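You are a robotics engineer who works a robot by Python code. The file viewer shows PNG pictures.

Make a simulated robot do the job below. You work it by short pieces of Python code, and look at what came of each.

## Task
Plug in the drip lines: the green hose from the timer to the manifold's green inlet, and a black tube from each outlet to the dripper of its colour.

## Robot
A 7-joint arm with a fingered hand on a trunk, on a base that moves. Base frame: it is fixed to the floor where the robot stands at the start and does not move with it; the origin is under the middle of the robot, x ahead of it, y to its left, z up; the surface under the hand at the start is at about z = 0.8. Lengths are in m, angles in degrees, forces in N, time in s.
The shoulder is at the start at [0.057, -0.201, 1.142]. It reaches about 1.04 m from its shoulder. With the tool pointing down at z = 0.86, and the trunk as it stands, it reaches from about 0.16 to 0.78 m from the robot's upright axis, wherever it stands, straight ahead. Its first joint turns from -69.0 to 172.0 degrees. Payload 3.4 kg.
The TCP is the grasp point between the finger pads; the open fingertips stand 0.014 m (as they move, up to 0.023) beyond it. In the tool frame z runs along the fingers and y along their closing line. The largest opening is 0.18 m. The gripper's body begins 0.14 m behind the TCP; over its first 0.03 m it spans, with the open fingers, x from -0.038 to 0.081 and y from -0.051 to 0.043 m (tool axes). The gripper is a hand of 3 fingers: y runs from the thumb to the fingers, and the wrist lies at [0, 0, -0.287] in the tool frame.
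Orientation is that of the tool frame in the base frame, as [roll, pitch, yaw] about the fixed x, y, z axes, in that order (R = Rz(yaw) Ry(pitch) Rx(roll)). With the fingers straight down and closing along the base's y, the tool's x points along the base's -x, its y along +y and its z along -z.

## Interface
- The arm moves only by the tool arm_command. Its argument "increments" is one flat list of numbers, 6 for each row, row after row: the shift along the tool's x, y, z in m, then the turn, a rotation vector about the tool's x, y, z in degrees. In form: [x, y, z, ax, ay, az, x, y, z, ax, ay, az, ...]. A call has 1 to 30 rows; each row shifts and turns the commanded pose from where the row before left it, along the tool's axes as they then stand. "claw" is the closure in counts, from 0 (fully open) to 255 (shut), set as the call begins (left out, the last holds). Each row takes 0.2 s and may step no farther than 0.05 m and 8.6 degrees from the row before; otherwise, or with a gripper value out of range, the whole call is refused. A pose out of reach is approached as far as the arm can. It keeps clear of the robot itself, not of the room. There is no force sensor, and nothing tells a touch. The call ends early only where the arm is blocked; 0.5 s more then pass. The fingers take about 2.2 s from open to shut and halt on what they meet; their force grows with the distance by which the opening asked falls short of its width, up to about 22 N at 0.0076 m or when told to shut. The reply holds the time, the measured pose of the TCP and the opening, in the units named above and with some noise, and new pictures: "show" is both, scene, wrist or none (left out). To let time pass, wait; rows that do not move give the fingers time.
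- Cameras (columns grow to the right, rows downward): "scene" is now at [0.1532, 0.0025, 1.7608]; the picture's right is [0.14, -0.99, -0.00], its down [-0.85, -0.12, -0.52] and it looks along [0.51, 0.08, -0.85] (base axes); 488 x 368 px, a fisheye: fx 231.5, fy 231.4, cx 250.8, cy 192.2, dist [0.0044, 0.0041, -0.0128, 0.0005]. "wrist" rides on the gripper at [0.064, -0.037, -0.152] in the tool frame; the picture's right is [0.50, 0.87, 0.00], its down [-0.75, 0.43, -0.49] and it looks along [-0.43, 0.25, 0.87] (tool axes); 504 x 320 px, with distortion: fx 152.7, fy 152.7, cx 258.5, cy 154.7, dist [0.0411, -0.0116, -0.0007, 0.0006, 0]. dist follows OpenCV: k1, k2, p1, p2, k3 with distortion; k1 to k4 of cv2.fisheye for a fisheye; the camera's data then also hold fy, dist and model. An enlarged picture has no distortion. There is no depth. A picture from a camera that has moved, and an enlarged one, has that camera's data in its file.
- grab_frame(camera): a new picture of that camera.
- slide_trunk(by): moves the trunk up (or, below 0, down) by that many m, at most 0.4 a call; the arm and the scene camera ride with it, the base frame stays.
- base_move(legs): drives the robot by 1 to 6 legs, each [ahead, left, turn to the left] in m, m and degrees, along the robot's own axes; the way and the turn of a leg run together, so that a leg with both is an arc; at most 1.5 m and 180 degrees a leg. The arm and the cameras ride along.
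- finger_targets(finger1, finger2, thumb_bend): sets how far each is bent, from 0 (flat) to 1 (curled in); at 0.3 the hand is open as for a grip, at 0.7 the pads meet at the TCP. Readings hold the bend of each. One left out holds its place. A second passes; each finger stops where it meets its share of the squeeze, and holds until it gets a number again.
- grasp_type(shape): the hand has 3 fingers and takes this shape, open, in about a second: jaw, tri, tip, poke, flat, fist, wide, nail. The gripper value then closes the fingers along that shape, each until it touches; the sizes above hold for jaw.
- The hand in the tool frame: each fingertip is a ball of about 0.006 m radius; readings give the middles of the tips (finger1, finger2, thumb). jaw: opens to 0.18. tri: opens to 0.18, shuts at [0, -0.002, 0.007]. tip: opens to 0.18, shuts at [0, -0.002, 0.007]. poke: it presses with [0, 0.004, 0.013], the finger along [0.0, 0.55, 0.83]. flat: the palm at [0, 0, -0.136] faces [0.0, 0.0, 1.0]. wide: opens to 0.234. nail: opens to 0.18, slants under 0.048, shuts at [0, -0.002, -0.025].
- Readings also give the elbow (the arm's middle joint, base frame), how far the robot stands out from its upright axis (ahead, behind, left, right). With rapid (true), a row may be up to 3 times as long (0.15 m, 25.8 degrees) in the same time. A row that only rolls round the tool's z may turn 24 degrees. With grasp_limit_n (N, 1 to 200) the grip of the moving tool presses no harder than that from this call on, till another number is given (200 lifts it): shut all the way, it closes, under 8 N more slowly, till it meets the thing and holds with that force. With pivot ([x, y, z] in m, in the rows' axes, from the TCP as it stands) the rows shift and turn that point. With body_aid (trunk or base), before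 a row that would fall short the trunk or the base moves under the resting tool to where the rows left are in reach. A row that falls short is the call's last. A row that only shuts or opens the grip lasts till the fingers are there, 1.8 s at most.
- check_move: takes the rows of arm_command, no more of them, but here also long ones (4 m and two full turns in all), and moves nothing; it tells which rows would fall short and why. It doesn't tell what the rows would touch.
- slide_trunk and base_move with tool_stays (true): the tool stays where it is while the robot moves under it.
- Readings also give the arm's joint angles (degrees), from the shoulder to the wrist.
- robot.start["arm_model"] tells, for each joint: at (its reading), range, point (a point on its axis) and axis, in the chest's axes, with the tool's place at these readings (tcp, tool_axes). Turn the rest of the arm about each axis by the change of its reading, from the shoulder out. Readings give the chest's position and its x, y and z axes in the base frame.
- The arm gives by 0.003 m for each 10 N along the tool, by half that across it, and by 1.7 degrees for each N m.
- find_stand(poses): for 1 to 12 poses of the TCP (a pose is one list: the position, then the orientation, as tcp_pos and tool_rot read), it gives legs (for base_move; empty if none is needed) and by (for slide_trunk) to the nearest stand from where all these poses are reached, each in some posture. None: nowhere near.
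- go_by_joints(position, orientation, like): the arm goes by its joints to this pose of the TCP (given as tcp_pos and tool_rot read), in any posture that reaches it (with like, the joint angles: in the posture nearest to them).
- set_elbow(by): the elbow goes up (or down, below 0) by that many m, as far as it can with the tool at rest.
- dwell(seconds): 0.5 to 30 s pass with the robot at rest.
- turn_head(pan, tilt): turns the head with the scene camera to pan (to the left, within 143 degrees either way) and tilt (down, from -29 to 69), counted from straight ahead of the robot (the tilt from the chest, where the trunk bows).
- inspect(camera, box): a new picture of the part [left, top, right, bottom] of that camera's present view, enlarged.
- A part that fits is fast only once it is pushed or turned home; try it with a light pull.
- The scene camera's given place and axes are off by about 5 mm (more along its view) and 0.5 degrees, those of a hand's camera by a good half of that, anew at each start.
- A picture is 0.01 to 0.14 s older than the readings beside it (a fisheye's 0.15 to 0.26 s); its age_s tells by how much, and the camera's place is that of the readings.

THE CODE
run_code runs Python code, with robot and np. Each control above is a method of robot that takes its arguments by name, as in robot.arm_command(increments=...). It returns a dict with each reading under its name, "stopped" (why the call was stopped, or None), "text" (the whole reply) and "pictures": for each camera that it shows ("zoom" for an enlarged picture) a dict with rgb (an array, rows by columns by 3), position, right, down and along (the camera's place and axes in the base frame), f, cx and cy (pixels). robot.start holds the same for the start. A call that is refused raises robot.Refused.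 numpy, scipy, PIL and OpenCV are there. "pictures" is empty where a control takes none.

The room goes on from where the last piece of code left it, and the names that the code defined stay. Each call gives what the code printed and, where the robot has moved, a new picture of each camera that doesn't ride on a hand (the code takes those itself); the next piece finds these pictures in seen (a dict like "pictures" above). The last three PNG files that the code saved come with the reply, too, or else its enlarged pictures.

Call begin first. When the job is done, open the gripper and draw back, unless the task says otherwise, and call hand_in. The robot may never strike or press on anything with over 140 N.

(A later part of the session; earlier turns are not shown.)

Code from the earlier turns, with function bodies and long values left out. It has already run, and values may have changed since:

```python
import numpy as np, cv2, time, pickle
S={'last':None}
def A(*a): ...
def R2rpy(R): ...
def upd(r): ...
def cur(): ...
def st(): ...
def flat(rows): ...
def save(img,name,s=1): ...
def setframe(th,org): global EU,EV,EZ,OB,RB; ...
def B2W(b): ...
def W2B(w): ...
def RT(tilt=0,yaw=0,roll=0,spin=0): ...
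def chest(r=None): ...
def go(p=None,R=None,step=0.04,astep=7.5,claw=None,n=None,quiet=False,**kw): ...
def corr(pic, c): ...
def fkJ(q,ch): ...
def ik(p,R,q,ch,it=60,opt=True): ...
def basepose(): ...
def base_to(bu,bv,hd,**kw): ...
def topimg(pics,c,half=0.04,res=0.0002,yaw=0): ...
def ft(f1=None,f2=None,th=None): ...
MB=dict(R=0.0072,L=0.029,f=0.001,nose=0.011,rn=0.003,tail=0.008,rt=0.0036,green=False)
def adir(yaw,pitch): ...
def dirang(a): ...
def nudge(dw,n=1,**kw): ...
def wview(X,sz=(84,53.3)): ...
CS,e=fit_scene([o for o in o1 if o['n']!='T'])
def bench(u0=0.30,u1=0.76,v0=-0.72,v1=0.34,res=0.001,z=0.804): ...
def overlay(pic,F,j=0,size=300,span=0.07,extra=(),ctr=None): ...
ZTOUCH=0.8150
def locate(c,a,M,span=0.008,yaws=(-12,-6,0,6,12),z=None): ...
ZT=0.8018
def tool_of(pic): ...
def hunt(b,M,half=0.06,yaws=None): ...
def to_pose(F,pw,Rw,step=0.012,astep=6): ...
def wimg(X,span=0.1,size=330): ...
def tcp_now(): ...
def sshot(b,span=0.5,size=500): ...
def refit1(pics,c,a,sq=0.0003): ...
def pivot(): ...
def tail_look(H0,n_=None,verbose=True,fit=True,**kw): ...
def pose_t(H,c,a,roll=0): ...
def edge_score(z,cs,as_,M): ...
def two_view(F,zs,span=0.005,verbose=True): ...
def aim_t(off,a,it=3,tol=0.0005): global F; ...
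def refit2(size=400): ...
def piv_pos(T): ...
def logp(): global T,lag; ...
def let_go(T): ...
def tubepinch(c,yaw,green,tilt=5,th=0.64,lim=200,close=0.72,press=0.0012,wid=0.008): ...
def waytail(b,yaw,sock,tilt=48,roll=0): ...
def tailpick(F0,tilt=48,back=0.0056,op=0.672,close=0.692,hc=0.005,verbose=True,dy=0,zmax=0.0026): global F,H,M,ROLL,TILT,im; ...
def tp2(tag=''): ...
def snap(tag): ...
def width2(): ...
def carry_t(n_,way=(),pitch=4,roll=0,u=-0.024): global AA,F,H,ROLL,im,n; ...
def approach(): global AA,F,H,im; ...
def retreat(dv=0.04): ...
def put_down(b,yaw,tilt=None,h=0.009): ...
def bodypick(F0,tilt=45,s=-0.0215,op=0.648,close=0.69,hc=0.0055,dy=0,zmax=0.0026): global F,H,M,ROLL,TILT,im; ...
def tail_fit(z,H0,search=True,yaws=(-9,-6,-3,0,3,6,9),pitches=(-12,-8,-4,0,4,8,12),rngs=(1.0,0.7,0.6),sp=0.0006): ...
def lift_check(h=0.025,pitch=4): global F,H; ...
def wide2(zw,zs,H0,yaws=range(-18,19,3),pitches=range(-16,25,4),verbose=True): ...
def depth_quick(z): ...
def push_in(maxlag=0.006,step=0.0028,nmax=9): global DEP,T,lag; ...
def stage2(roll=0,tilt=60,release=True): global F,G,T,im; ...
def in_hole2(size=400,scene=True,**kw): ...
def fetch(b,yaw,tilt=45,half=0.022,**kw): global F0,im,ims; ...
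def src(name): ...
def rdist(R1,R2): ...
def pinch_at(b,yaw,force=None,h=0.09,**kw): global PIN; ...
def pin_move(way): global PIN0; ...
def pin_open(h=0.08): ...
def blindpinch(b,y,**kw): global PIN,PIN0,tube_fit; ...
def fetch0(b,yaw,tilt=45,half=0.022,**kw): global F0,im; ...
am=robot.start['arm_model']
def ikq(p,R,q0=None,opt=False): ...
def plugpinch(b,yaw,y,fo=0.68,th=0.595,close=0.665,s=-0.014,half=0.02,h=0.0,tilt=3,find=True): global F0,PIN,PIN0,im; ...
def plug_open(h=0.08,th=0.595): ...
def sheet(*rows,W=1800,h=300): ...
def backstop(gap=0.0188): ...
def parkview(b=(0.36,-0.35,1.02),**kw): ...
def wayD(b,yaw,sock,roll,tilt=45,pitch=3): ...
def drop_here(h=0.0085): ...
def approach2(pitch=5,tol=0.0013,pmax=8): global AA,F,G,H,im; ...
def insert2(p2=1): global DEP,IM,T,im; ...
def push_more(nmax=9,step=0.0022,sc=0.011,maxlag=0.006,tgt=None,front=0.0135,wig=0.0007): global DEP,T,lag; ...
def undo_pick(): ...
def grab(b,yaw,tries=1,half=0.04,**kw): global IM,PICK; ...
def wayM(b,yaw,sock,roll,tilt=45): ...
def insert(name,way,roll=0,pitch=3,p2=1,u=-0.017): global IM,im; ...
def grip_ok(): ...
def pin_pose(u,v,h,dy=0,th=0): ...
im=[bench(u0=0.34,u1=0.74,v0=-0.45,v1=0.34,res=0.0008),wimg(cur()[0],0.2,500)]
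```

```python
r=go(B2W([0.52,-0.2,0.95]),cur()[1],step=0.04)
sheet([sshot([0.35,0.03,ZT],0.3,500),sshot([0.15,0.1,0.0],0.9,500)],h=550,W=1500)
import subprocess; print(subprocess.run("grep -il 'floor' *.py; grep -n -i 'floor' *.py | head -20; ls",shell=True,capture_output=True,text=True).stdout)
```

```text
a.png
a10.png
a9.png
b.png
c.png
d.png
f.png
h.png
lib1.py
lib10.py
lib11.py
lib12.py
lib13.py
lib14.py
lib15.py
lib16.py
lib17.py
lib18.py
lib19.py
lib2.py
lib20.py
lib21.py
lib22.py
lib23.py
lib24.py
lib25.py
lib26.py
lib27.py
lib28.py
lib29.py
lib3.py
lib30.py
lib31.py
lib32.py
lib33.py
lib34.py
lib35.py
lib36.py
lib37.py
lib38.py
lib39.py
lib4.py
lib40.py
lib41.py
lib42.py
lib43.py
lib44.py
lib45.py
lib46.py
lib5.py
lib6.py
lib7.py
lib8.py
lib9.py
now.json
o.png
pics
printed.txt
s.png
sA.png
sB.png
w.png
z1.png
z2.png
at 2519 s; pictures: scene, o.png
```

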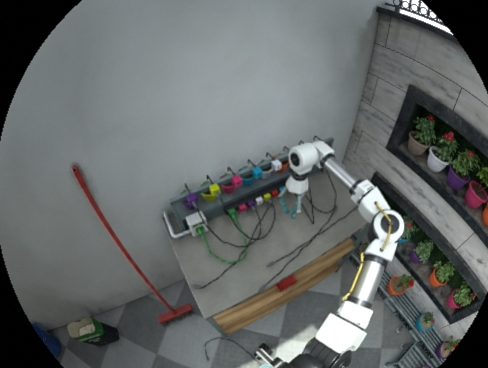

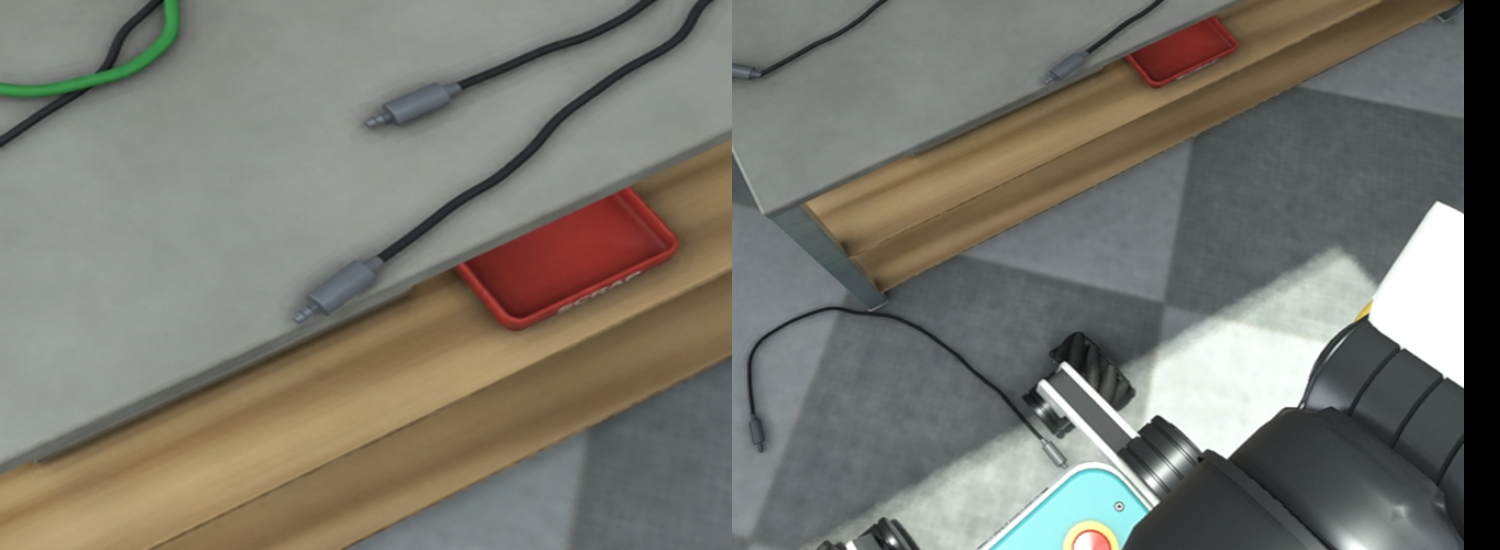

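```python
s=corr(robot.grab_frame(camera='scene')['pictures']['scene'],CS)
r=go(B2W([0.42,-0.02,0.98]),RT(3,200,0,0),step=0.04); print(S['last']['joint angles'])
r=go(B2W([0.35,0.03,0.91]),RT(3,283,0,0),step=0.04); print(r['ok'],S['last']['joint angles']); ft(0.6,0.6,0.52)
F0=hunt((0.342,0.04),MB,half=0.04,yaws=range(80,130,4)); b=W2B(F0['c']-0.014*F0['a']); yw=dirang(F0['a'])[0]; i0=F0['img']
P=plugpinch(b[:2],yw,yw+180,th=0.585); print(P,S['last']['joint angles'])
if P is not None:
    pin_move([(b[0]+0.006,b[1],0.012,0),(0.385,0.06,0.015,-8),(0.385,0.06,0.001,-8)]); im.append(wimg(cur()[0],0.12,300)); plug_open(0.06)
sheet([i0]+im)
```

```text
[-18.9, 114.2, 38.4, 101.1, -67.1, 95.5, -74.4]
True [-22.7, 110.0, 41.2, 121.9, -75.0, 88.8, -138.8]
hunt [0.336 0.057 0.809] 104 1.89
plug [0.3383 0.0454 0.8092] 102 sc 2.67 [83]
z -0.3 -0.3
width 22.9 [  8.4   8.1   8.4 -10.2   7.4   6.   -0.4 -15.2   8.2] [0.68, 0.68, 0.67]
(array([0.3331, 0.1002, 0.8086]), np.float64(102.42199773478559)) [-34.2, 113.4, 37.8, 124.2, -83.4, 75.7, -132.9]
True width 22.2
True width 22.2
True width 22.2
at 2539 s; pictures: scene, o.png
```

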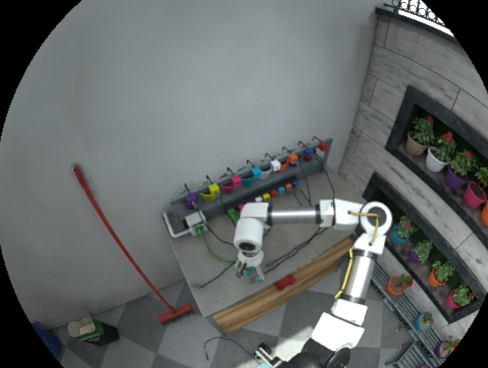

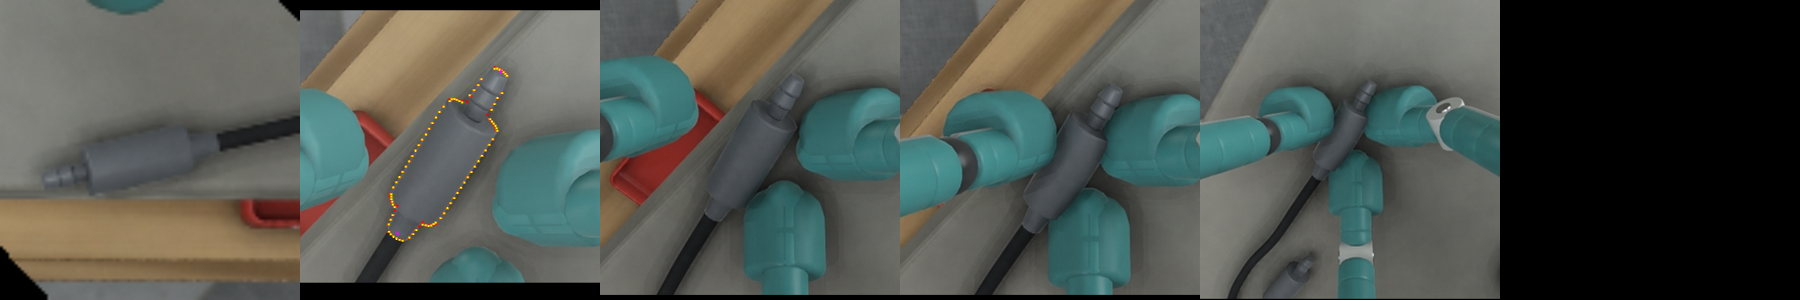

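```python
r=go(B2W([0.40,-0.15,1.0]),RT(3,160,0,0),step=0.04)
img=bench(u0=-0.1,u1=0.5,v0=0.0,v1=0.75,res=0.001,z=0.005); save(img,'o.png')
print({k:v for k,v in S['last'].items() if k not in ('text','pictures')})
```

```text
{'stopped': None, 'time': 2542.5, 'tcp_pos': [0.4157, -0.0875, 0.9999], 'tool_rot': [180.0, 2.9, -11.5], 'width': 0.0228, 'shape': 'fingers', 'bend': [0.68, 0.68, 0.59], 'fingertips': [[0.009, 0.0051, 0.0072], [-0.009, 0.0062, 0.0076], [0.0002, -0.0308, 0.0072]], 'joint angles': [-6.7, 97.4, 37.8, 94.5, -79.1, 112.4, -49.0], 'elbow': [0.1513, -0.2751, 1.1616], "joints allow a turn about the tool's z of": [220.0, -120.0], 'trunk travel left (down, up)': [-0.21, 0.332], 'robot x, y, heading': [-0.1519, 0.2376, 19.4], 'stands out': [0.534, 0.283, 0.267, 0.653], 'chest position': [-0.0966, 0.249, 1.1064], 'chest axes': [[0.9289, 0.3261, -0.1755], [-0.3302, 0.9439, 0.0064], [0.1677, 0.0519, 0.9845]], 'head pan, tilt': [-40.1, 47.9], 'ok': True}
at 2542 s; pictures: scene, o.png
```

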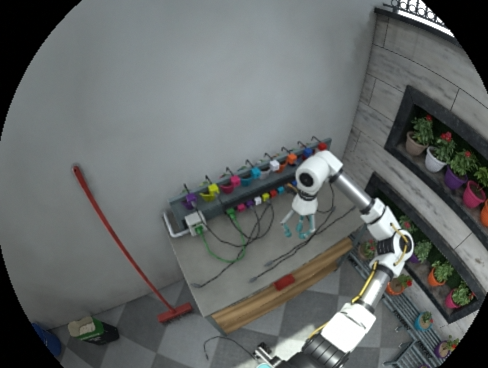

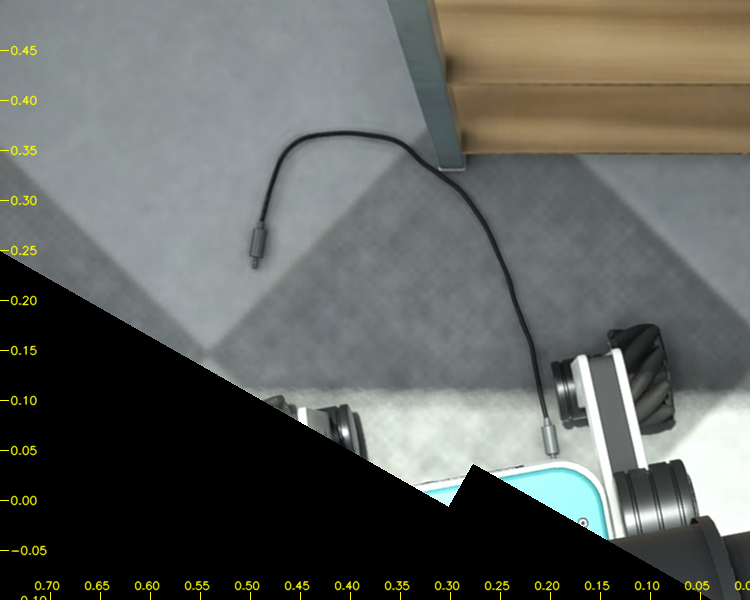

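```python
def poseL(p,R): return [float(x) for x in p]+[float(x) for x in R2rpy(R)]
for y in (7,187):
    ps=[poseL(B2W([0.062,0.2,z]),RT(3,y,0,0)) for z in (0.013,0.12)]
    try: r=robot.find_stand(poses=ps); print(y,r['text'][:400])
    except Exception as e: print(e)
im=[]
for pan in (140,-140):
    r=upd(robot.turn_head(pan=pan,tilt=50)); im.append(r['pictures']['scene']['rgb']); 
    s=corr(r['pictures']['scene'],CS); im.append(topimg([s],B2W([-0.5,0.2,0.0]),1.0,0.005)[0])
r=upd(robot.turn_head(pan=-40,tilt=48))
sheet(im,h=400,W=1900)
```

```text
7 legs: [[-0.15, 0.0, 0.0]]
by: -0.2
187 legs: [[-0.075, 0.0, 0.0]]
by: -0.2
at 2552 s; pictures: scene, o.png
```

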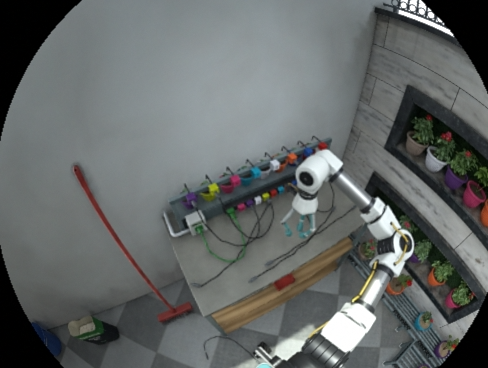

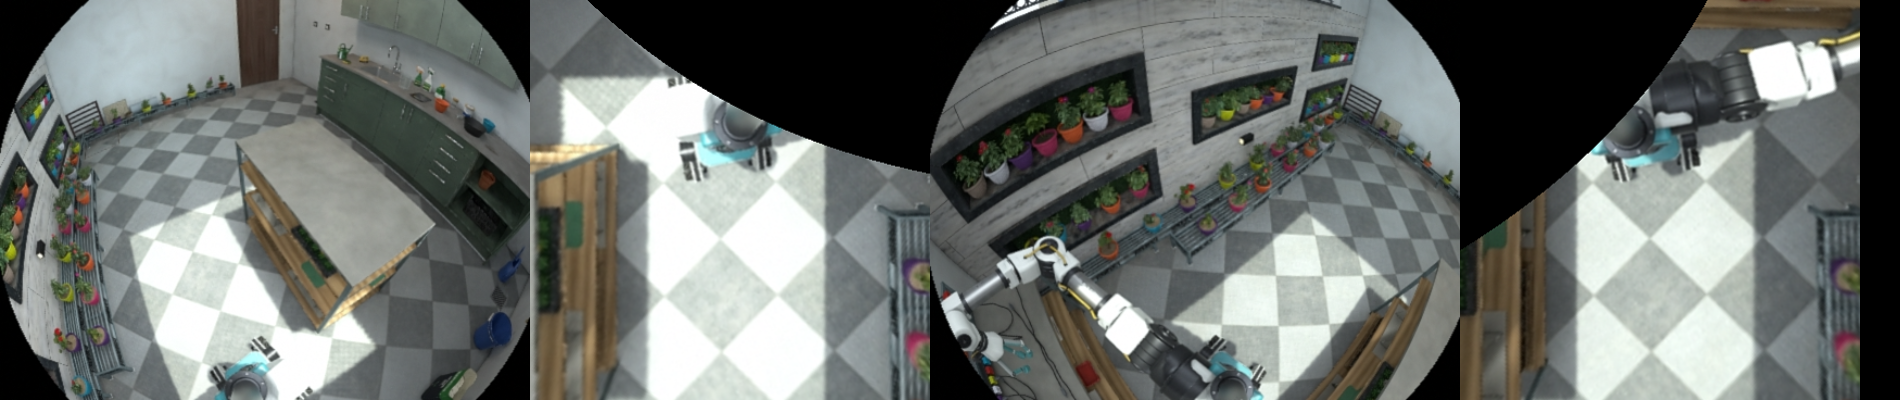

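```python
r=upd(robot.base_move(legs=[[-0.2,0,0]])); print(basepose())
base_to(-0.44,0.33,10); print(basepose()); st(); print(W2B(cur()[0]))
r=go(B2W([0.03,0.12,0.85]),RT(3,187,0,0),step=0.04); st()
r=upd(robot.slide_trunk(by=-0.2)); st(); print(W2B(cur()[0]),S['last']['chest position'],S['last']['elbow'])
img=bench(u0=-0.1,u1=0.5,v0=0.0,v1=0.75,res=0.0015,z=0.005); save(img,'o.png')
```

```text
[-0.3169  0.2206 10.43  ]
base [-0.4348  0.3256 10.53  ]
[-0.4347  0.3251 10.43  ]
t 2557.7 p [0.0846, -0.0719, 0.9987] rot [180.0, 3.0, -11.3] w 0.0228 q [-6.6, 97.3, 37.8, 94.3, -79.4, 112.6, -49.4] base [-0.4796, 0.2542, 19.3] trunk [-0.212, 0.33]
[ 0.0725 -0.0841  0.9987]
t 2559.6 p [0.0111, 0.1255, 0.851] rot [179.9, 3.1, 15.7] w 0.0227 q [-30.1, 115.3, 35.0, 119.4, -74.6, 76.5, -43.9] base [-0.4797, 0.2549, 19.3] trunk [-0.212, 0.33]
t 2562.6 p [0.01, 0.1254, 0.6511] rot [180.0, 2.8, 15.7] w 0.0227 q [16.2, 103.4, 18.1, 137.0, -77.8, 83.6, -36.4] base [-0.4798, 0.2548, 19.3] trunk [-0.012, 0.53]
[0.0292 0.1224 0.6511] [-0.3252, 0.3037, 0.906] [-0.073, -0.2104, 0.9849]
at 2563 s; pictures: scene, o.png
```

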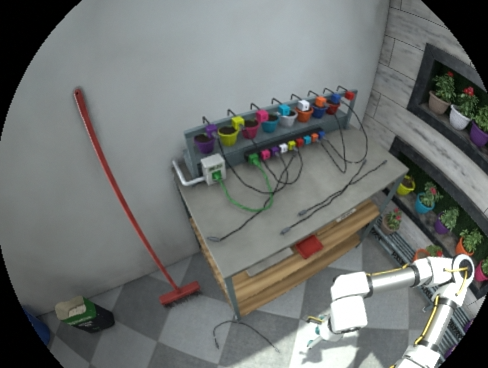

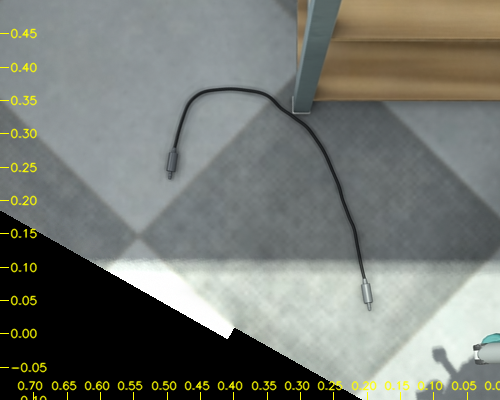

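```python
p,R=cur(); tgt=B2W([0.06,0.2,0.013]); d=tgt-p
rows=[list(R.T@(d*A(1,1,0.3)))+[0,0,0],list(R.T@(d*A(0,0,0.35)))+[0,0,0],list(R.T@(d*A(0,0,0.35)))+[0,0,0]]
print(robot.check_move(increments=flat(rows))['text'][:600])
print(ikq(tgt,R,opt=True)[:2])
```

```text
would fall short: row 3 (row 3: joint 1, 2 at its end (1 is at the shoulder); short by 0.214 m and 0.0 degrees; another posture of the arm reaches the last pose; with body_aid the robot looks for a place from which the rows are in reach)
fingertips at the last pose, as now bent (base frame): [[0.037, 0.203, 0.005], [0.02, 0.197, 0.004], [0.019, 0.235, 0.005]]
(array([ -66.    ,  147.    ,   29.508 ,   71.8469, -114.5614,   16.6672,   -2.0981]), np.float64(0.35871049059776333))
at 2563 s; pictures: scene
```

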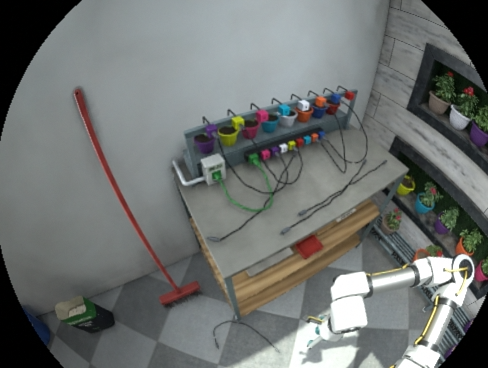

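```python
rng=np.random.default_rng(0); lo=np.array([r[0] for r in am['range']]); hi=np.array([r[1] for r in am['range']]); ch=chest(); sols=[]
for y in (187,7):
    R=RT(3,y,0,0)
    for k in range(25):
        q0=lo+(hi-lo)*rng.random(7); q,e,pts=ik(tgt,R,q0,ch,it=120,opt=True)
        if e<0.001:
            m=np.min(np.minimum(q-lo,hi-q)); qq=q.copy(); ms=[]
            for z in (0.15,0.3,0.45,0.6,0.75):
                qq,e2,_=ik(tgt+(z-0.013)*EZ,R,qq,ch,it=60,opt=True); ms.append(round(float(np.min(np.minimum(qq-lo,hi-qq)))) if e2<0.002 else -1)
            sols.append((y,round(m),q.round(),ms,qq.round(),W2B(pts[3]).round(2)))
seen_=set()
for s in sorted(sols,key=lambda s:-s[1]):
    k=(s[0],)+tuple((s[2]//30).astype(int))
    if k in seen_: continue
    seen_.add(k); print(*s)
```

```text
7 55 [ 44.  32. -76.  72.  23. -45. -25.] [41, 15, -1, -1, -1] [ 134.   70.  -67.  144.  120. -102.   -1.] [-0.12  0.    0.56]
7 51 [ 37.  28. -61.  71.  19. -49. -36.] [41, 15, -1, -1, -1] [ 134.   70.  -67.  144.  120. -102.   -1.] [-0.15  0.02  0.55]
187 46 [  63.   31.  -93.   52. -118.   37.  -49.] [37, 34, 19, 12, 11] [136.  66. -82. 127. -70. 104. -22.] [-0.02  0.03  0.6 ]
187 44 [  62.   31.  -90.   52. -120.   38.  -50.] [37, 34, 19, 12, 11] [136.  66. -82. 127. -70. 104. -22.] [-0.02  0.03  0.6 ]
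187 42 [ 33.  19. -43.  67.  20. -58. 126.] [35, 18, -1, -1, -1] [149.  68. -85. 144. 124. -98. 172.] [-0.18  0.06  0.53]
7 26 [  53.   33.  -75.   59. -138.   40.  135.] [21, 27, 13, 7, 12] [140.  67. -84. 131. -72. 101. 160.] [-0.06  0.    0.58]
187 4 [  80.   25. -143.   71.   42.  -23. -168.] [3, -1, -1, -1, -1] [ 112.   63.  -44.  144.  123. -114. -172.] [0.05 0.07 0.64]
187 4 [  35.  -19.   48.   67.  160.   58. -125.] [-1, 0, -1, -1, -1] [ 104.  -23.   24.  144.   42.  115. -172.] [-0.2   0.27  0.53]
at 2563 s; pictures: none, as the robot has not moved
```

```python
R=RT(3,187,0,0); q=np.array([63,31,-93,52,-118,37,-49.])
for z in (0.15,0.3,0.45): q,e,pts=ik(tgt+(z-0.013)*EZ,R,q,ch,it=60,opt=True)
print(q.round(),W2B(pts[3]))
r=upd(robot.go_by_joints(position=[float(x) for x in tgt+0.437*EZ],orientation=[float(x) for x in R2rpy(R)],like=[float(x) for x in q])); st(); print(r['stopped'],W2B(np.array(S['last']['elbow'])))
p,R=cur(); d=tgt-p; print(robot.check_move(increments=flat([list(R.T@(d/3))+[0,0,0]]*3))['text'][:400])
```

```text
[  96.   65.  -88.  125. -109.   80.  -25.] [ 0.0049 -0.1399  0.8143]
t 2566.0 p [0.0281, 0.2073, 0.4502] rot [179.9, 2.9, 15.8] w 0.0227 q [94.2, 65.1, -84.7, 126.4, -109.4, 82.1, -24.4] base [-0.4798, 0.2547, 19.4] trunk [-0.012, 0.53]
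None [ 0.0056 -0.1386  0.8076]
every row is in reach
fingertips at the last pose, as now bent (base frame): [[0.037, 0.205, 0.005], [0.02, 0.199, 0.005], [0.019, 0.237, 0.006]]
at 2566 s; pictures: scene
```

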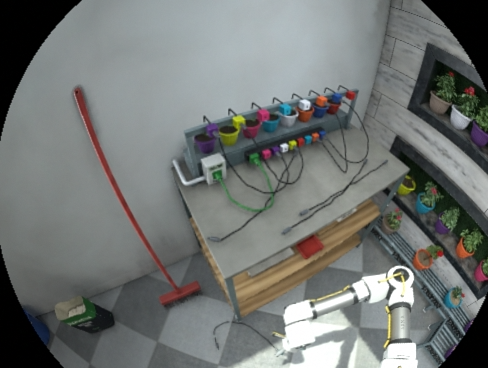

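```python
ft(0.65,0.65,0.56); ft(0.68,0.68,0.59)
R=RT(3,187,0,0); r=go(B2W([0.06,0.19,0.10]),R,step=0.04); r=go(B2W([0.06,0.19,0.045]),R,step=0.02); st()
ZT0,ZTOUCH0=ZT,ZTOUCH
try:
    ZT=0.0; ZTOUCH=ZTOUCH0-ZT0
    c=B2W([0.06,0.2,0.0068]); z=wview(c); i0=topimg([z],c,0.04,0.0002)[0]
    F0=locate(c+0.014*adir(187,0),adir(187,0),MB,span=0.012,yaws=(-16,-8,0,8,16)); print(W2B(F0['c']-0.014*F0['a']),dirang(F0['a']),F0['sc'],F0['n'])
finally: ZT,ZTOUCH=ZT0,ZTOUCH0
sheet([i0,overlay(F0['pic'],F0,size=400,span=0.08)],h=500,W=1000)
```

```text
t 2571.4 p [0.0321, 0.1982, 0.043] rot [-180.0, 3.2, 16.2] w 0.0231 q [66.0, 35.9, -94.2, 62.5, -121.2, 41.0, -44.0] base [-0.4798, 0.2547, 19.3] trunk [-0.012, 0.53]
[0.064  0.1989 0.0062] (np.float64(-170.77836459427508), np.float64(0.4492022394114949)) 0.8382510896772146 [49]
at 2571 s; pictures: scene, o.png
```

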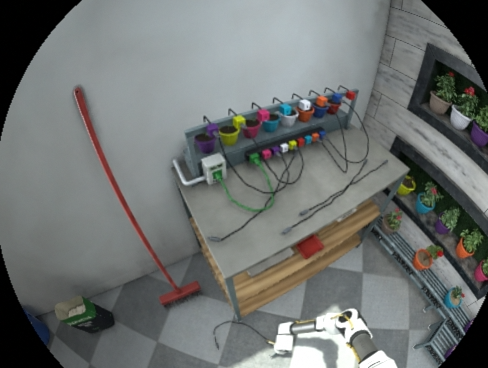

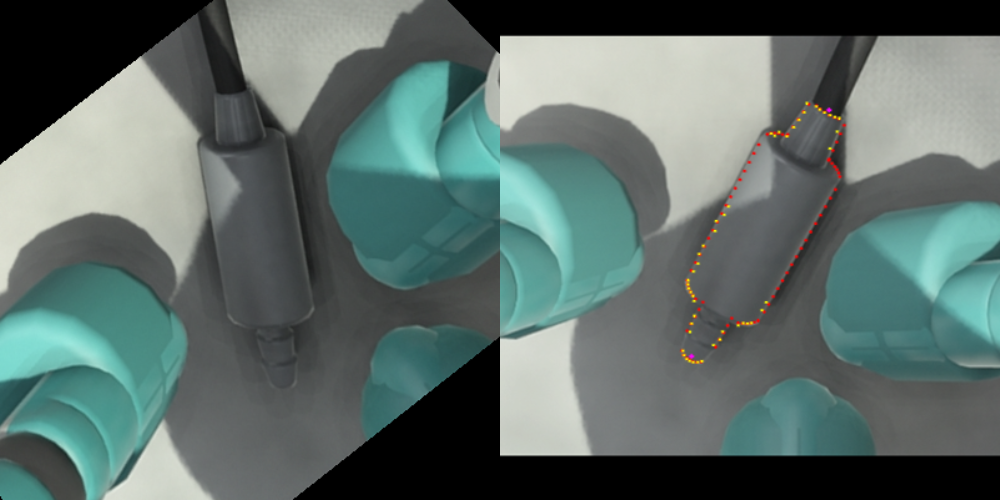

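```python
yw=189; R=RT(3,yw,0,0); c=F0['c'].copy(); off=A(0,0.0055-0.0128-0.003,0.0072); p=c-0.015*adir(yw,0)-R@off
p[2]=0.028; to_pose(dict(tcp=tool_of(F0['pic'])),p,R,step=0.012)
z=wview(c); d=p-tool_of(z)[0]; d[2]=0; print(d)
if np.linalg.norm(d)>0.0015: nudge(d)
nudge((0.016-cur()[0][2])*EZ,2); z0=cur()[0][2]; cum=0
for i in range(5):
    nudge(-0.0013*EZ); cum+=0.0013; zz=cur()[0][2]; print('z %.1f lag %.1f'%(zz*1000,(cum-(z0-zz))*1000),S['last']['fingertips'])
    if cum-(z0-zz)>0.0015: break
im=[wimg(c-0.014*adir(yw,0),0.08,400)]
nudge(0.001*EZ); ft(None,None,0.66); ft(None,None,0.685); tp2(); im.append(wimg(c-0.014*adir(yw,0),0.08,400))
nudge(0.03*EZ,3); tp2(); im.append(wimg(cur()[0],0.08,400)); sheet(im,h=450,W=1400)
```

```text
[-0.0008 -0.0009  0.    ]
z 15.5 lag 0.3 [[0.0084, 0.0055, 0.0069], [-0.0088, 0.0065, 0.0072], [0.0002, -0.0308, 0.0069]]
z 15.1 lag 1.2 [[0.0097, 0.005, 0.007], [-0.0088, 0.0065, 0.0072], [0.0002, -0.0308, 0.0069]]
z 14.8 lag 2.2 [[0.0095, 0.0047, 0.0069], [-0.0092, 0.0051, 0.0066], [0.0002, -0.0308, 0.0069]]
 [  8.3   6.7   7.5  -9.5   6.3   8.    0.1 -18.1   7.5] [0.68, 0.68, 0.66]
 [  7.7   5.7   7.1 -11.1   3.9   7.6  -0.2 -17.3  10.3] [0.68, 0.68, 0.68]
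at 2580 s; pictures: scene, o.png
```

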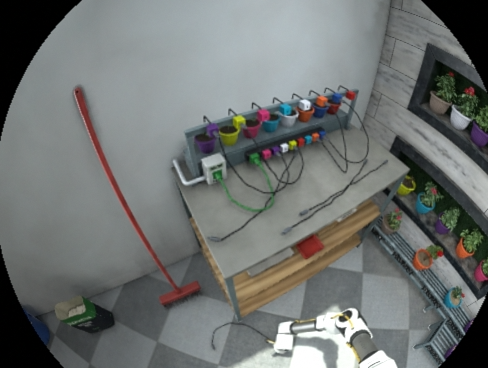

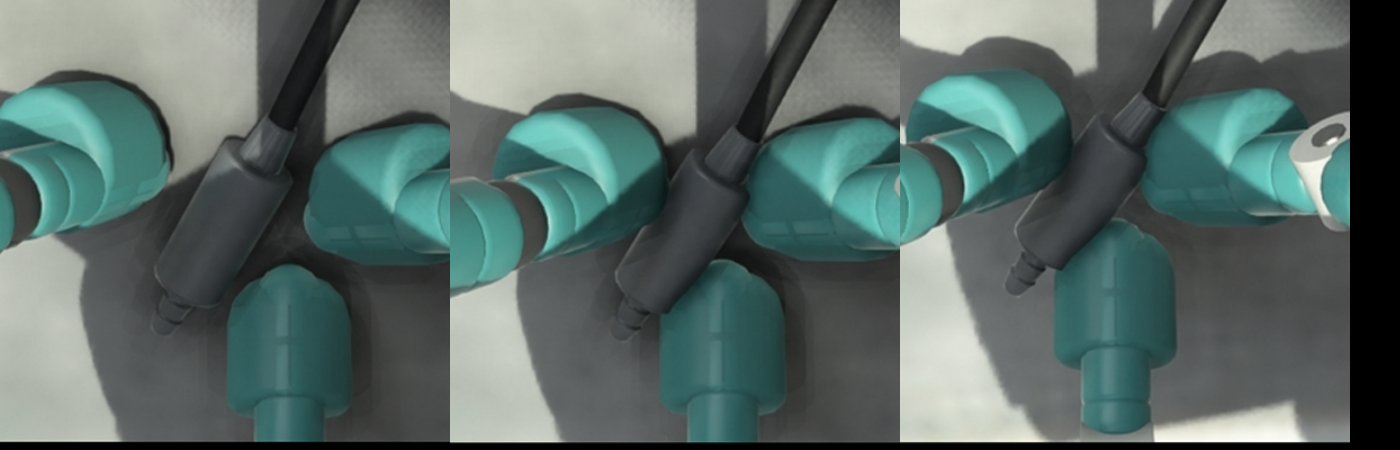

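```python
PIN0=cur(); R=cur()[1]
r=go(B2W([0.07,0.22,0.35]),R,step=0.03); tp2()
r=go(B2W([0.07,0.22,0.70]),R,step=0.04); tp2(); st()
r=upd(robot.slide_trunk(by=0.195)); st(); tp2(); print(W2B(np.array(S['last']['elbow'])),W2B(cur()[0]))
sheet([wimg(cur()[0],0.1,400)],h=400,W=600)
```

```text
[  9.5   4.3   7.5  -8.6   5.2   7.1   0.2 -17.7  10.5] [0.68, 0.68, 0.68]
 [  8.5   5.4   7.1  -7.2   5.6   7.8   0.5 -13.8  10.4] [0.68, 0.69, 0.69]
t 2585.7 p [0.0373, 0.2305, 0.7007] rot [-179.8, 2.8, 17.9] w 0.0072 q [118.3, 60.2, -69.4, 127.5, -78.5, 105.8, -19.7] base [-0.4798, 0.2547, 19.4] trunk [-0.012, 0.53]
t 2588.8 p [0.0379, 0.2284, 0.8939] rot [-179.8, 2.9, 17.9] w 0.0072 q [87.2, 51.2, -59.7, 109.6, -89.1, 112.8, -31.7] base [-0.4799, 0.2547, 19.4] trunk [-0.207, 0.335]
 [  8.5   5.4   7.1  -7.2   5.6   7.8   0.5 -13.8  10.4] [0.68, 0.69, 0.69]
[-0.0223 -0.094   1.055 ] [0.0727 0.2198 0.8939]
at 2589 s; pictures: scene, o.png
```

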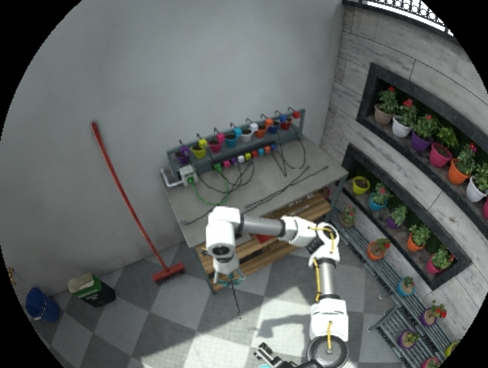

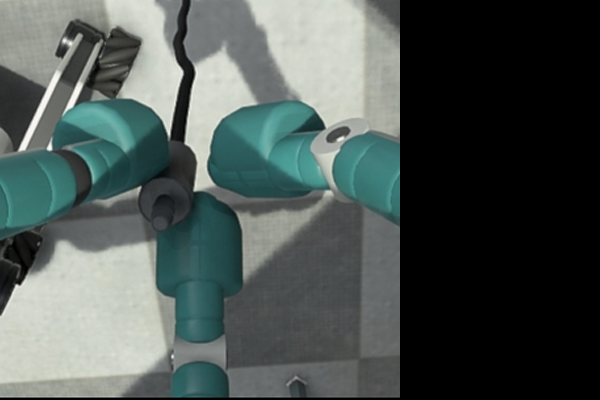

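```python
def held_():
    T=np.array(S['last']['fingertips']); d=np.linalg.norm(T[2]-T[1]); print('   d %.1f'%(d*1000),(T*1000).round(1).ravel()); return d>0.0188
im=[]
r=upd(robot.set_elbow(by=0.15)); st()
r=upd(robot.slide_trunk(by=0.33)); st(); held_()
r=go(B2W([0.10,0.24,1.42]),RT(3,200,0,0),step=0.03); st(); ok=held_(); im.append(wimg(cur()[0],0.1,400))
if ok and r['ok']:
    base_to(-0.11,0.32,10); st(); ok=held_(); im.append(wimg(cur()[0],0.1,400)); print(W2B(cur()[0]))
im.append(sshot([0.44,0.2,0.9],0.7,400)); sheet(im,h=450,W=1500)
```

```text
t 2594.6 p [0.0384, 0.2294, 0.8937] rot [-179.8, 2.9, 17.9] w 0.0073 q [123.7, 54.2, -108.6, 109.6, -74.7, 88.0, -35.7] base [-0.4802, 0.2546, 19.3] trunk [-0.207, 0.335]
t 2599.0 p [0.0376, 0.2284, 1.2229] rot [-179.8, 2.4, 17.9] w 0.0073 q [90.1, 50.3, -79.0, 99.7, -86.2, 102.4, -38.6] base [-0.4798, 0.2547, 19.4] trunk [-0.542, 0.0]
   d 21.0 [  8.5   5.4   7.1  -7.2   5.6   7.8   0.5 -13.8  10.4]
t 2601.5 p [0.0626, 0.2541, 1.42] rot [-179.8, 3.2, 28.5] w 0.0073 q [124.1, 39.0, -102.8, 79.1, -64.1, 106.6, -58.6] base [-0.4798, 0.2547, 19.4] trunk [-0.542, 0.0]
   d 21.0 [  8.5   5.4   7.1  -7.2   5.6   7.8   0.5 -13.8  10.4]
base [-0.1055  0.3192 10.23  ]
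t 2606.1 p [0.3898, 0.2986, 1.4188] rot [-180.0, 3.6, 28.9] w 0.0073 q [124.1, 38.8, -102.9, 78.8, -64.1, 107.0, -59.1] base [-0.1538, 0.2996, 19.1] trunk [-0.542, 0.001]
   d 21.0 [  8.5   5.4   7.1  -7.2   5.6   7.8   0.5 -13.8  10.4]
[0.4312 0.2349 1.4188]
at 2606 s; pictures: scene, o.png
```

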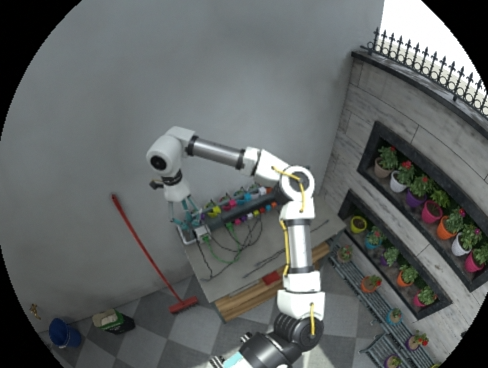

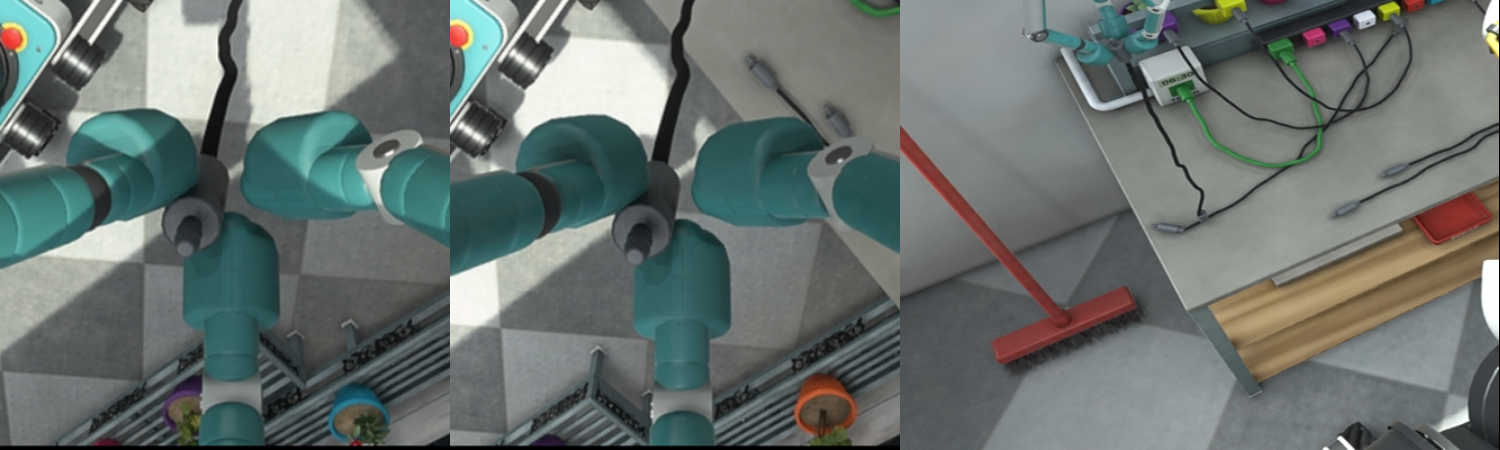

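```python
im=[]; R=cur()[1]
for b in [(0.425,0.235,1.35),(0.43,0.13,1.28),(0.44,0.0,1.17),(0.455,-0.13,1.04),(0.48,-0.22,0.93)]:
    r=go(B2W(list(b)),R,step=0.025); st(); ok=held_()
    if not (ok and r['ok']): break
im.append(bench(u0=0.3,u1=0.74,v0=-0.45,v1=0.38,res=0.0008)); im.append(wimg(cur()[0],0.14,400)); sheet(im,h=550,W=1600)
```

```text
t 2611.3 p [0.3837, 0.2975, 1.3513] rot [-180.0, 3.6, 28.9] w 0.0073 q [119.1, 42.1, -103.4, 86.6, -67.3, 100.9, -55.9] base [-0.1538, 0.2996, 19.1] trunk [-0.542, 0.001]
   d 21.0 [  8.5   5.4   7.1  -7.2   5.6   7.8   0.5 -13.8  10.4]
t 2613.0 p [0.4033, 0.1938, 1.2796] rot [-179.9, 3.6, 29.0] w 0.0073 q [116.0, 56.4, -106.5, 93.2, -74.3, 98.0, -64.1] base [-0.1538, 0.2996, 19.1] trunk [-0.542, 0.001]
   d 21.0 [  8.5   5.4   7.1  -7.2   5.6   7.8   0.5 -13.8  10.4]
t 2615.0 p [0.4341, 0.0686, 1.1704] rot [-179.9, 3.6, 28.9] w 0.0073 q [108.6, 70.5, -110.3, 91.8, -83.5, 90.7, -79.5] base [-0.1538, 0.2996, 19.1] trunk [-0.542, 0.001]
   d 21.0 [  8.5   5.4   7.1  -7.2   5.6   7.8   0.5 -13.8  10.4]
t 2617.8 p [0.4715, -0.0567, 1.0417] rot [179.9, 3.4, 28.8] w 0.0072 q [98.2, 75.0, -116.7, 76.7, -84.5, 75.6, -99.0] base [-0.1546, 0.3006, 19.4] trunk [-0.542, 0.001]
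   d 21.0 [  8.5   5.4   7.1  -7.2   5.6   7.8   0.5 -13.8  10.4]
t 2619.5 p [0.5085, -0.1453, 0.9289] rot [-179.8, 3.7, 28.9] w 0.0072 q [78.9, 66.9, -116.2, 49.7, -70.2, 62.9, -120.6] base [-0.1545, 0.3006, 19.4] trunk [-0.542, 0.001]
   d 21.0 [  8.5   5.4   7.1  -7.2   5.6   7.8   0.5 -13.8  10.4]
at 2620 s; pictures: scene, o.png
```

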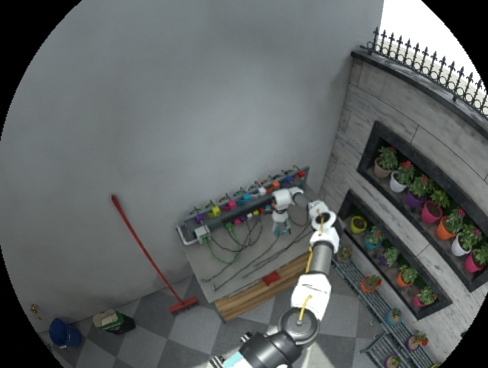

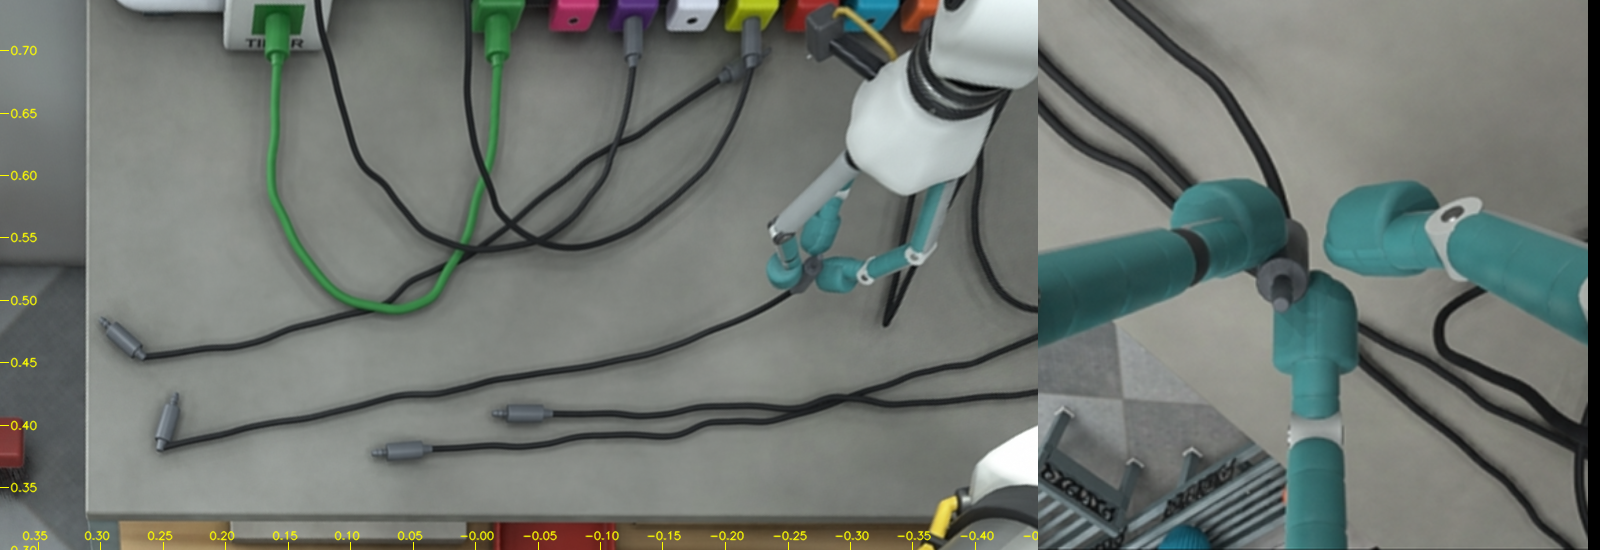

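```python
r=upd(robot.slide_trunk(by=-0.15,tool_stays=True)); st()
r=go(B2W([0.515,-0.245,0.835]),cur()[1],step=0.02); st()
ft(0.62,0.62,0.56); im=[wimg(cur()[0]-0.02*EZ,0.14,400)]; nudge(0.12*EZ,3)
r=go(B2W([0.45,-0.15,1.03]),RT(3,130,0,0),step=0.04)
r=upd(robot.slide_trunk(by=-0.2,tool_stays=True)); st(); print(S['last']['elbow'])
im.append(bench(u0=0.3,u1=0.74,v0=-0.45,v1=0.38,res=0.0008)); sheet(im,h=550,W=1600)
```

```text
t 2622.3 p [0.5092, -0.1457, 0.9287] rot [-179.9, 3.6, 28.8] w 0.0072 q [103.0, 75.4, -117.8, 61.4, -81.2, 80.4, -115.0] base [-0.1546, 0.3005, 19.4] trunk [-0.392, 0.151]
t 2624.1 p [0.5452, -0.1618, 0.8353] rot [-179.8, 3.7, 28.9] w 0.0054 q [85.7, 65.1, -116.6, 41.9, -69.5, 70.6, -125.7] base [-0.1545, 0.3006, 19.4] trunk [-0.392, 0.151]
t 2634.5 p [0.4657, -0.0784, 1.0308] rot [179.7, 3.0, -40.8] w 0.039 q [166.4, 77.9, -132.4, 76.5, -81.6, 115.5, -33.9] base [-0.1546, 0.3006, 19.4] trunk [-0.196, 0.346]
[0.1702, -0.1919, 1.1727]
at 2635 s; pictures: scene, o.png
```

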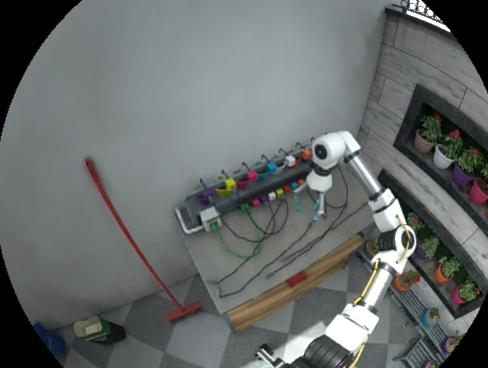

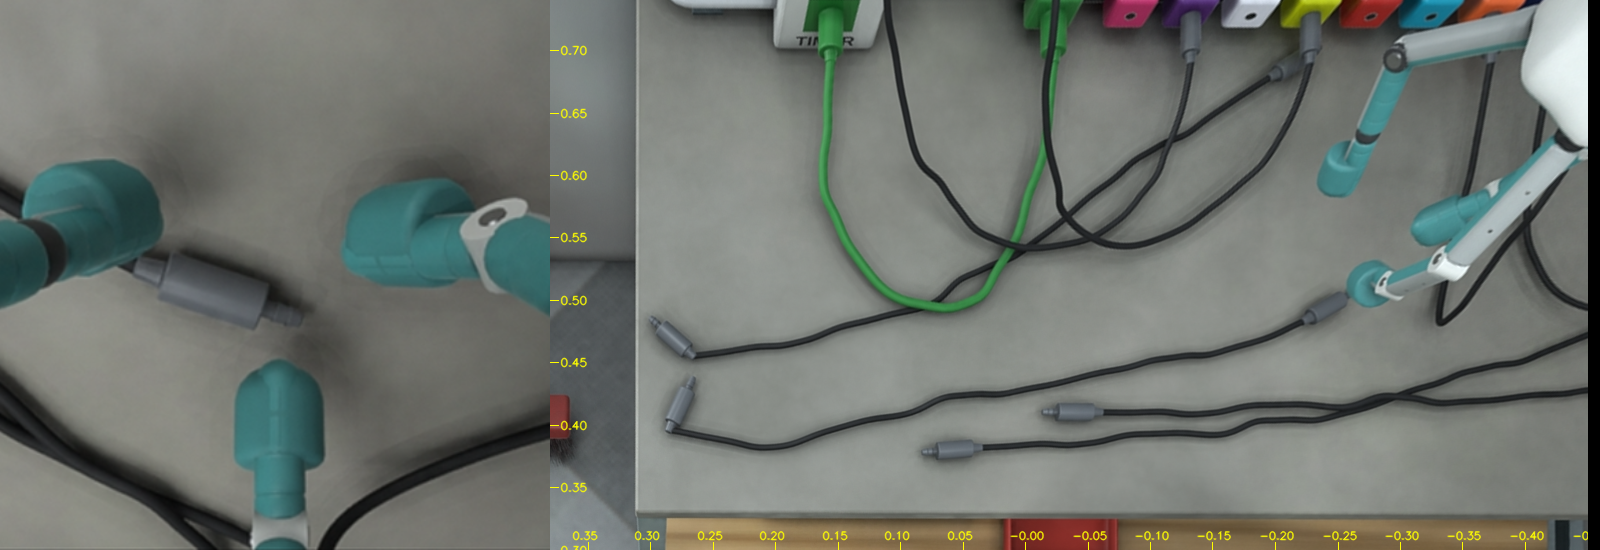

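```python
p,R=B2W([0.40,-0.08,1.0]),RT(25,0,0,-90)
q,e,pts=ikq(p,R,[10,112,5,105,-75,80,15],opt=False); print(q.round(),e)
q0=np.array(S['last']['joint angles']); ch=chest()
for t in np.linspace(0,1,6):
    o=fkJ(q0+(q-q0)*t,ch); print([np.round(W2B(x),2) if np.shape(x)==(3,) else '' for x in o[:1]],end=' ')
try:
    r=upd(robot.go_by_joints(position=[float(x) for x in p],orientation=[float(x) for x in R2rpy(R)],like=[float(x) for x in q]))
except Exception as ex: print(ex)
st()
```

```text
[ 63. 118. -37. 117. -75.  74.  20.] 2.963683290372652e-16
[array([ 0.45, -0.15,  1.04])] [array([ 0.46, -0.11,  0.97])] [array([ 0.44, -0.09,  0.94])] [array([ 0.43, -0.1 ,  0.94])] [array([ 0.41, -0.1 ,  0.97])] [array([ 0.4 , -0.08,  1.  ])] t 2639.0 p [0.4065, -0.0168, 1.0] rot [-154.9, 0.2, -81.2] w 0.039 q [144.3, 102.7, -98.7, 118.2, -93.2, 102.6, 24.3] base [-0.1546, 0.3006, 19.4] trunk [-0.196, 0.346]
at 2639 s; pictures: scene
```

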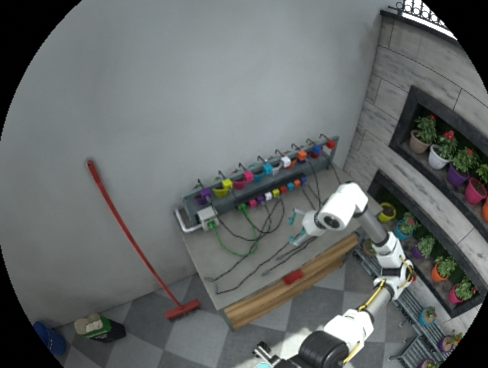

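```python
print(S['last']['elbow'])
for i in range(2):
    r=upd(robot.set_elbow(by=0.12)); st(); print(S['last']['elbow'])
    if S['last']['joint angles'][0]<70: break
```

```text
[0.0682, -0.2368, 1.0662]
t 2641.4 p [0.4066, -0.0169, 1.0] rot [-155.0, 0.2, -81.0] w 0.039 q [144.3, 102.7, -98.7, 118.1, -93.1, 102.6, 24.3] base [-0.1546, 0.3006, 19.4] trunk [-0.217, 0.325]
[0.0682, -0.2368, 1.0662]
t 2643.9 p [0.4066, -0.0169, 1.0] rot [-155.0, 0.2, -81.0] w 0.039 q [144.3, 102.7, -98.7, 118.1, -93.1, 102.6, 24.3] base [-0.1546, 0.3006, 19.4] trunk [-0.217, 0.325]
[0.0682, -0.2368, 1.0662]
at 2644 s; pictures: scene
```

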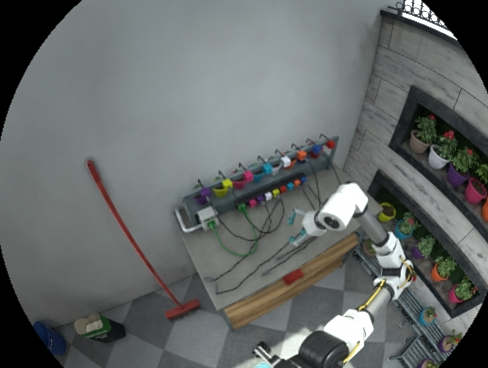

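```python
print(r['text'][:300])
r=go(B2W([0.42,-0.10,1.10]),RT(35,0,0,-90),step=0.04); st()
p,R=B2W([0.45,-0.18,0.95]),RT(35,-20,0,-90)
q,e,pts=ikq(p,R,[10,112,5,105,-85,70,50],opt=False); print(q.round(),e)
q0=np.array(S['last']['joint angles']); ch=chest(); P_=[W2B(fkJ(q0+(q-q0)*t,ch)[0]).round(2) for t in np.linspace(0,1,7)]; print(P_)
if min(x[2] for x in P_)>0.91 and max(x[0] for x in P_)<0.56:
    r=upd(robot.go_by_joints(position=[float(x) for x in p],orientation=[float(x) for x in R2rpy(R)],like=[float(x) for x in q])); st()
```

```text
time: 2643.9
tcp_pos: [0.4066, -0.0169, 1.0]
tool_rot: [-155.0, 0.2, -81.0]
width: 0.039
shape: fingers
bend: [0.62, 0.62, 0.56]
fingertips: [[0.0211, 0.012, 0.007], [-0.0211, 0.0122, 0.0079], [-0.0001, -0.0391, 0.0072]]
joint angles: [144.3, 102.7, -98.7, 118.1, -93.1, 102.6, 24.3]
elbow: [0.0682, 
t 2645.2 p [0.4307, -0.0355, 1.1002] rot [-145.0, -0.2, -81.1] w 0.039 q [151.3, 98.6, -92.3, 112.1, -93.3, 105.7, 20.5] base [-0.1546, 0.3006, 19.4] trunk [-0.209, 0.333]
[ 53. 121. -47. 115. -92.  53.  40.] 1.241589332317974e-16
[array([ 0.42, -0.1 ,  1.1 ]), array([ 0.43, -0.11,  1.06]), array([ 0.44, -0.12,  1.02]), array([ 0.44, -0.14,  0.99]), array([ 0.44, -0.16,  0.97]), array([ 0.44, -0.18,  0.96]), array([ 0.45, -0.18,  0.95])]
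t 2649.3 p [0.4719, -0.1088, 0.9498] rot [-145.2, -0.1, -101.1] w 0.039 q [131.9, 109.1, -97.4, 115.9, -110.1, 87.0, 33.6] base [-0.1546, 0.3006, 19.4] trunk [-0.215, 0.327]
at 2649 s; pictures: scene
```

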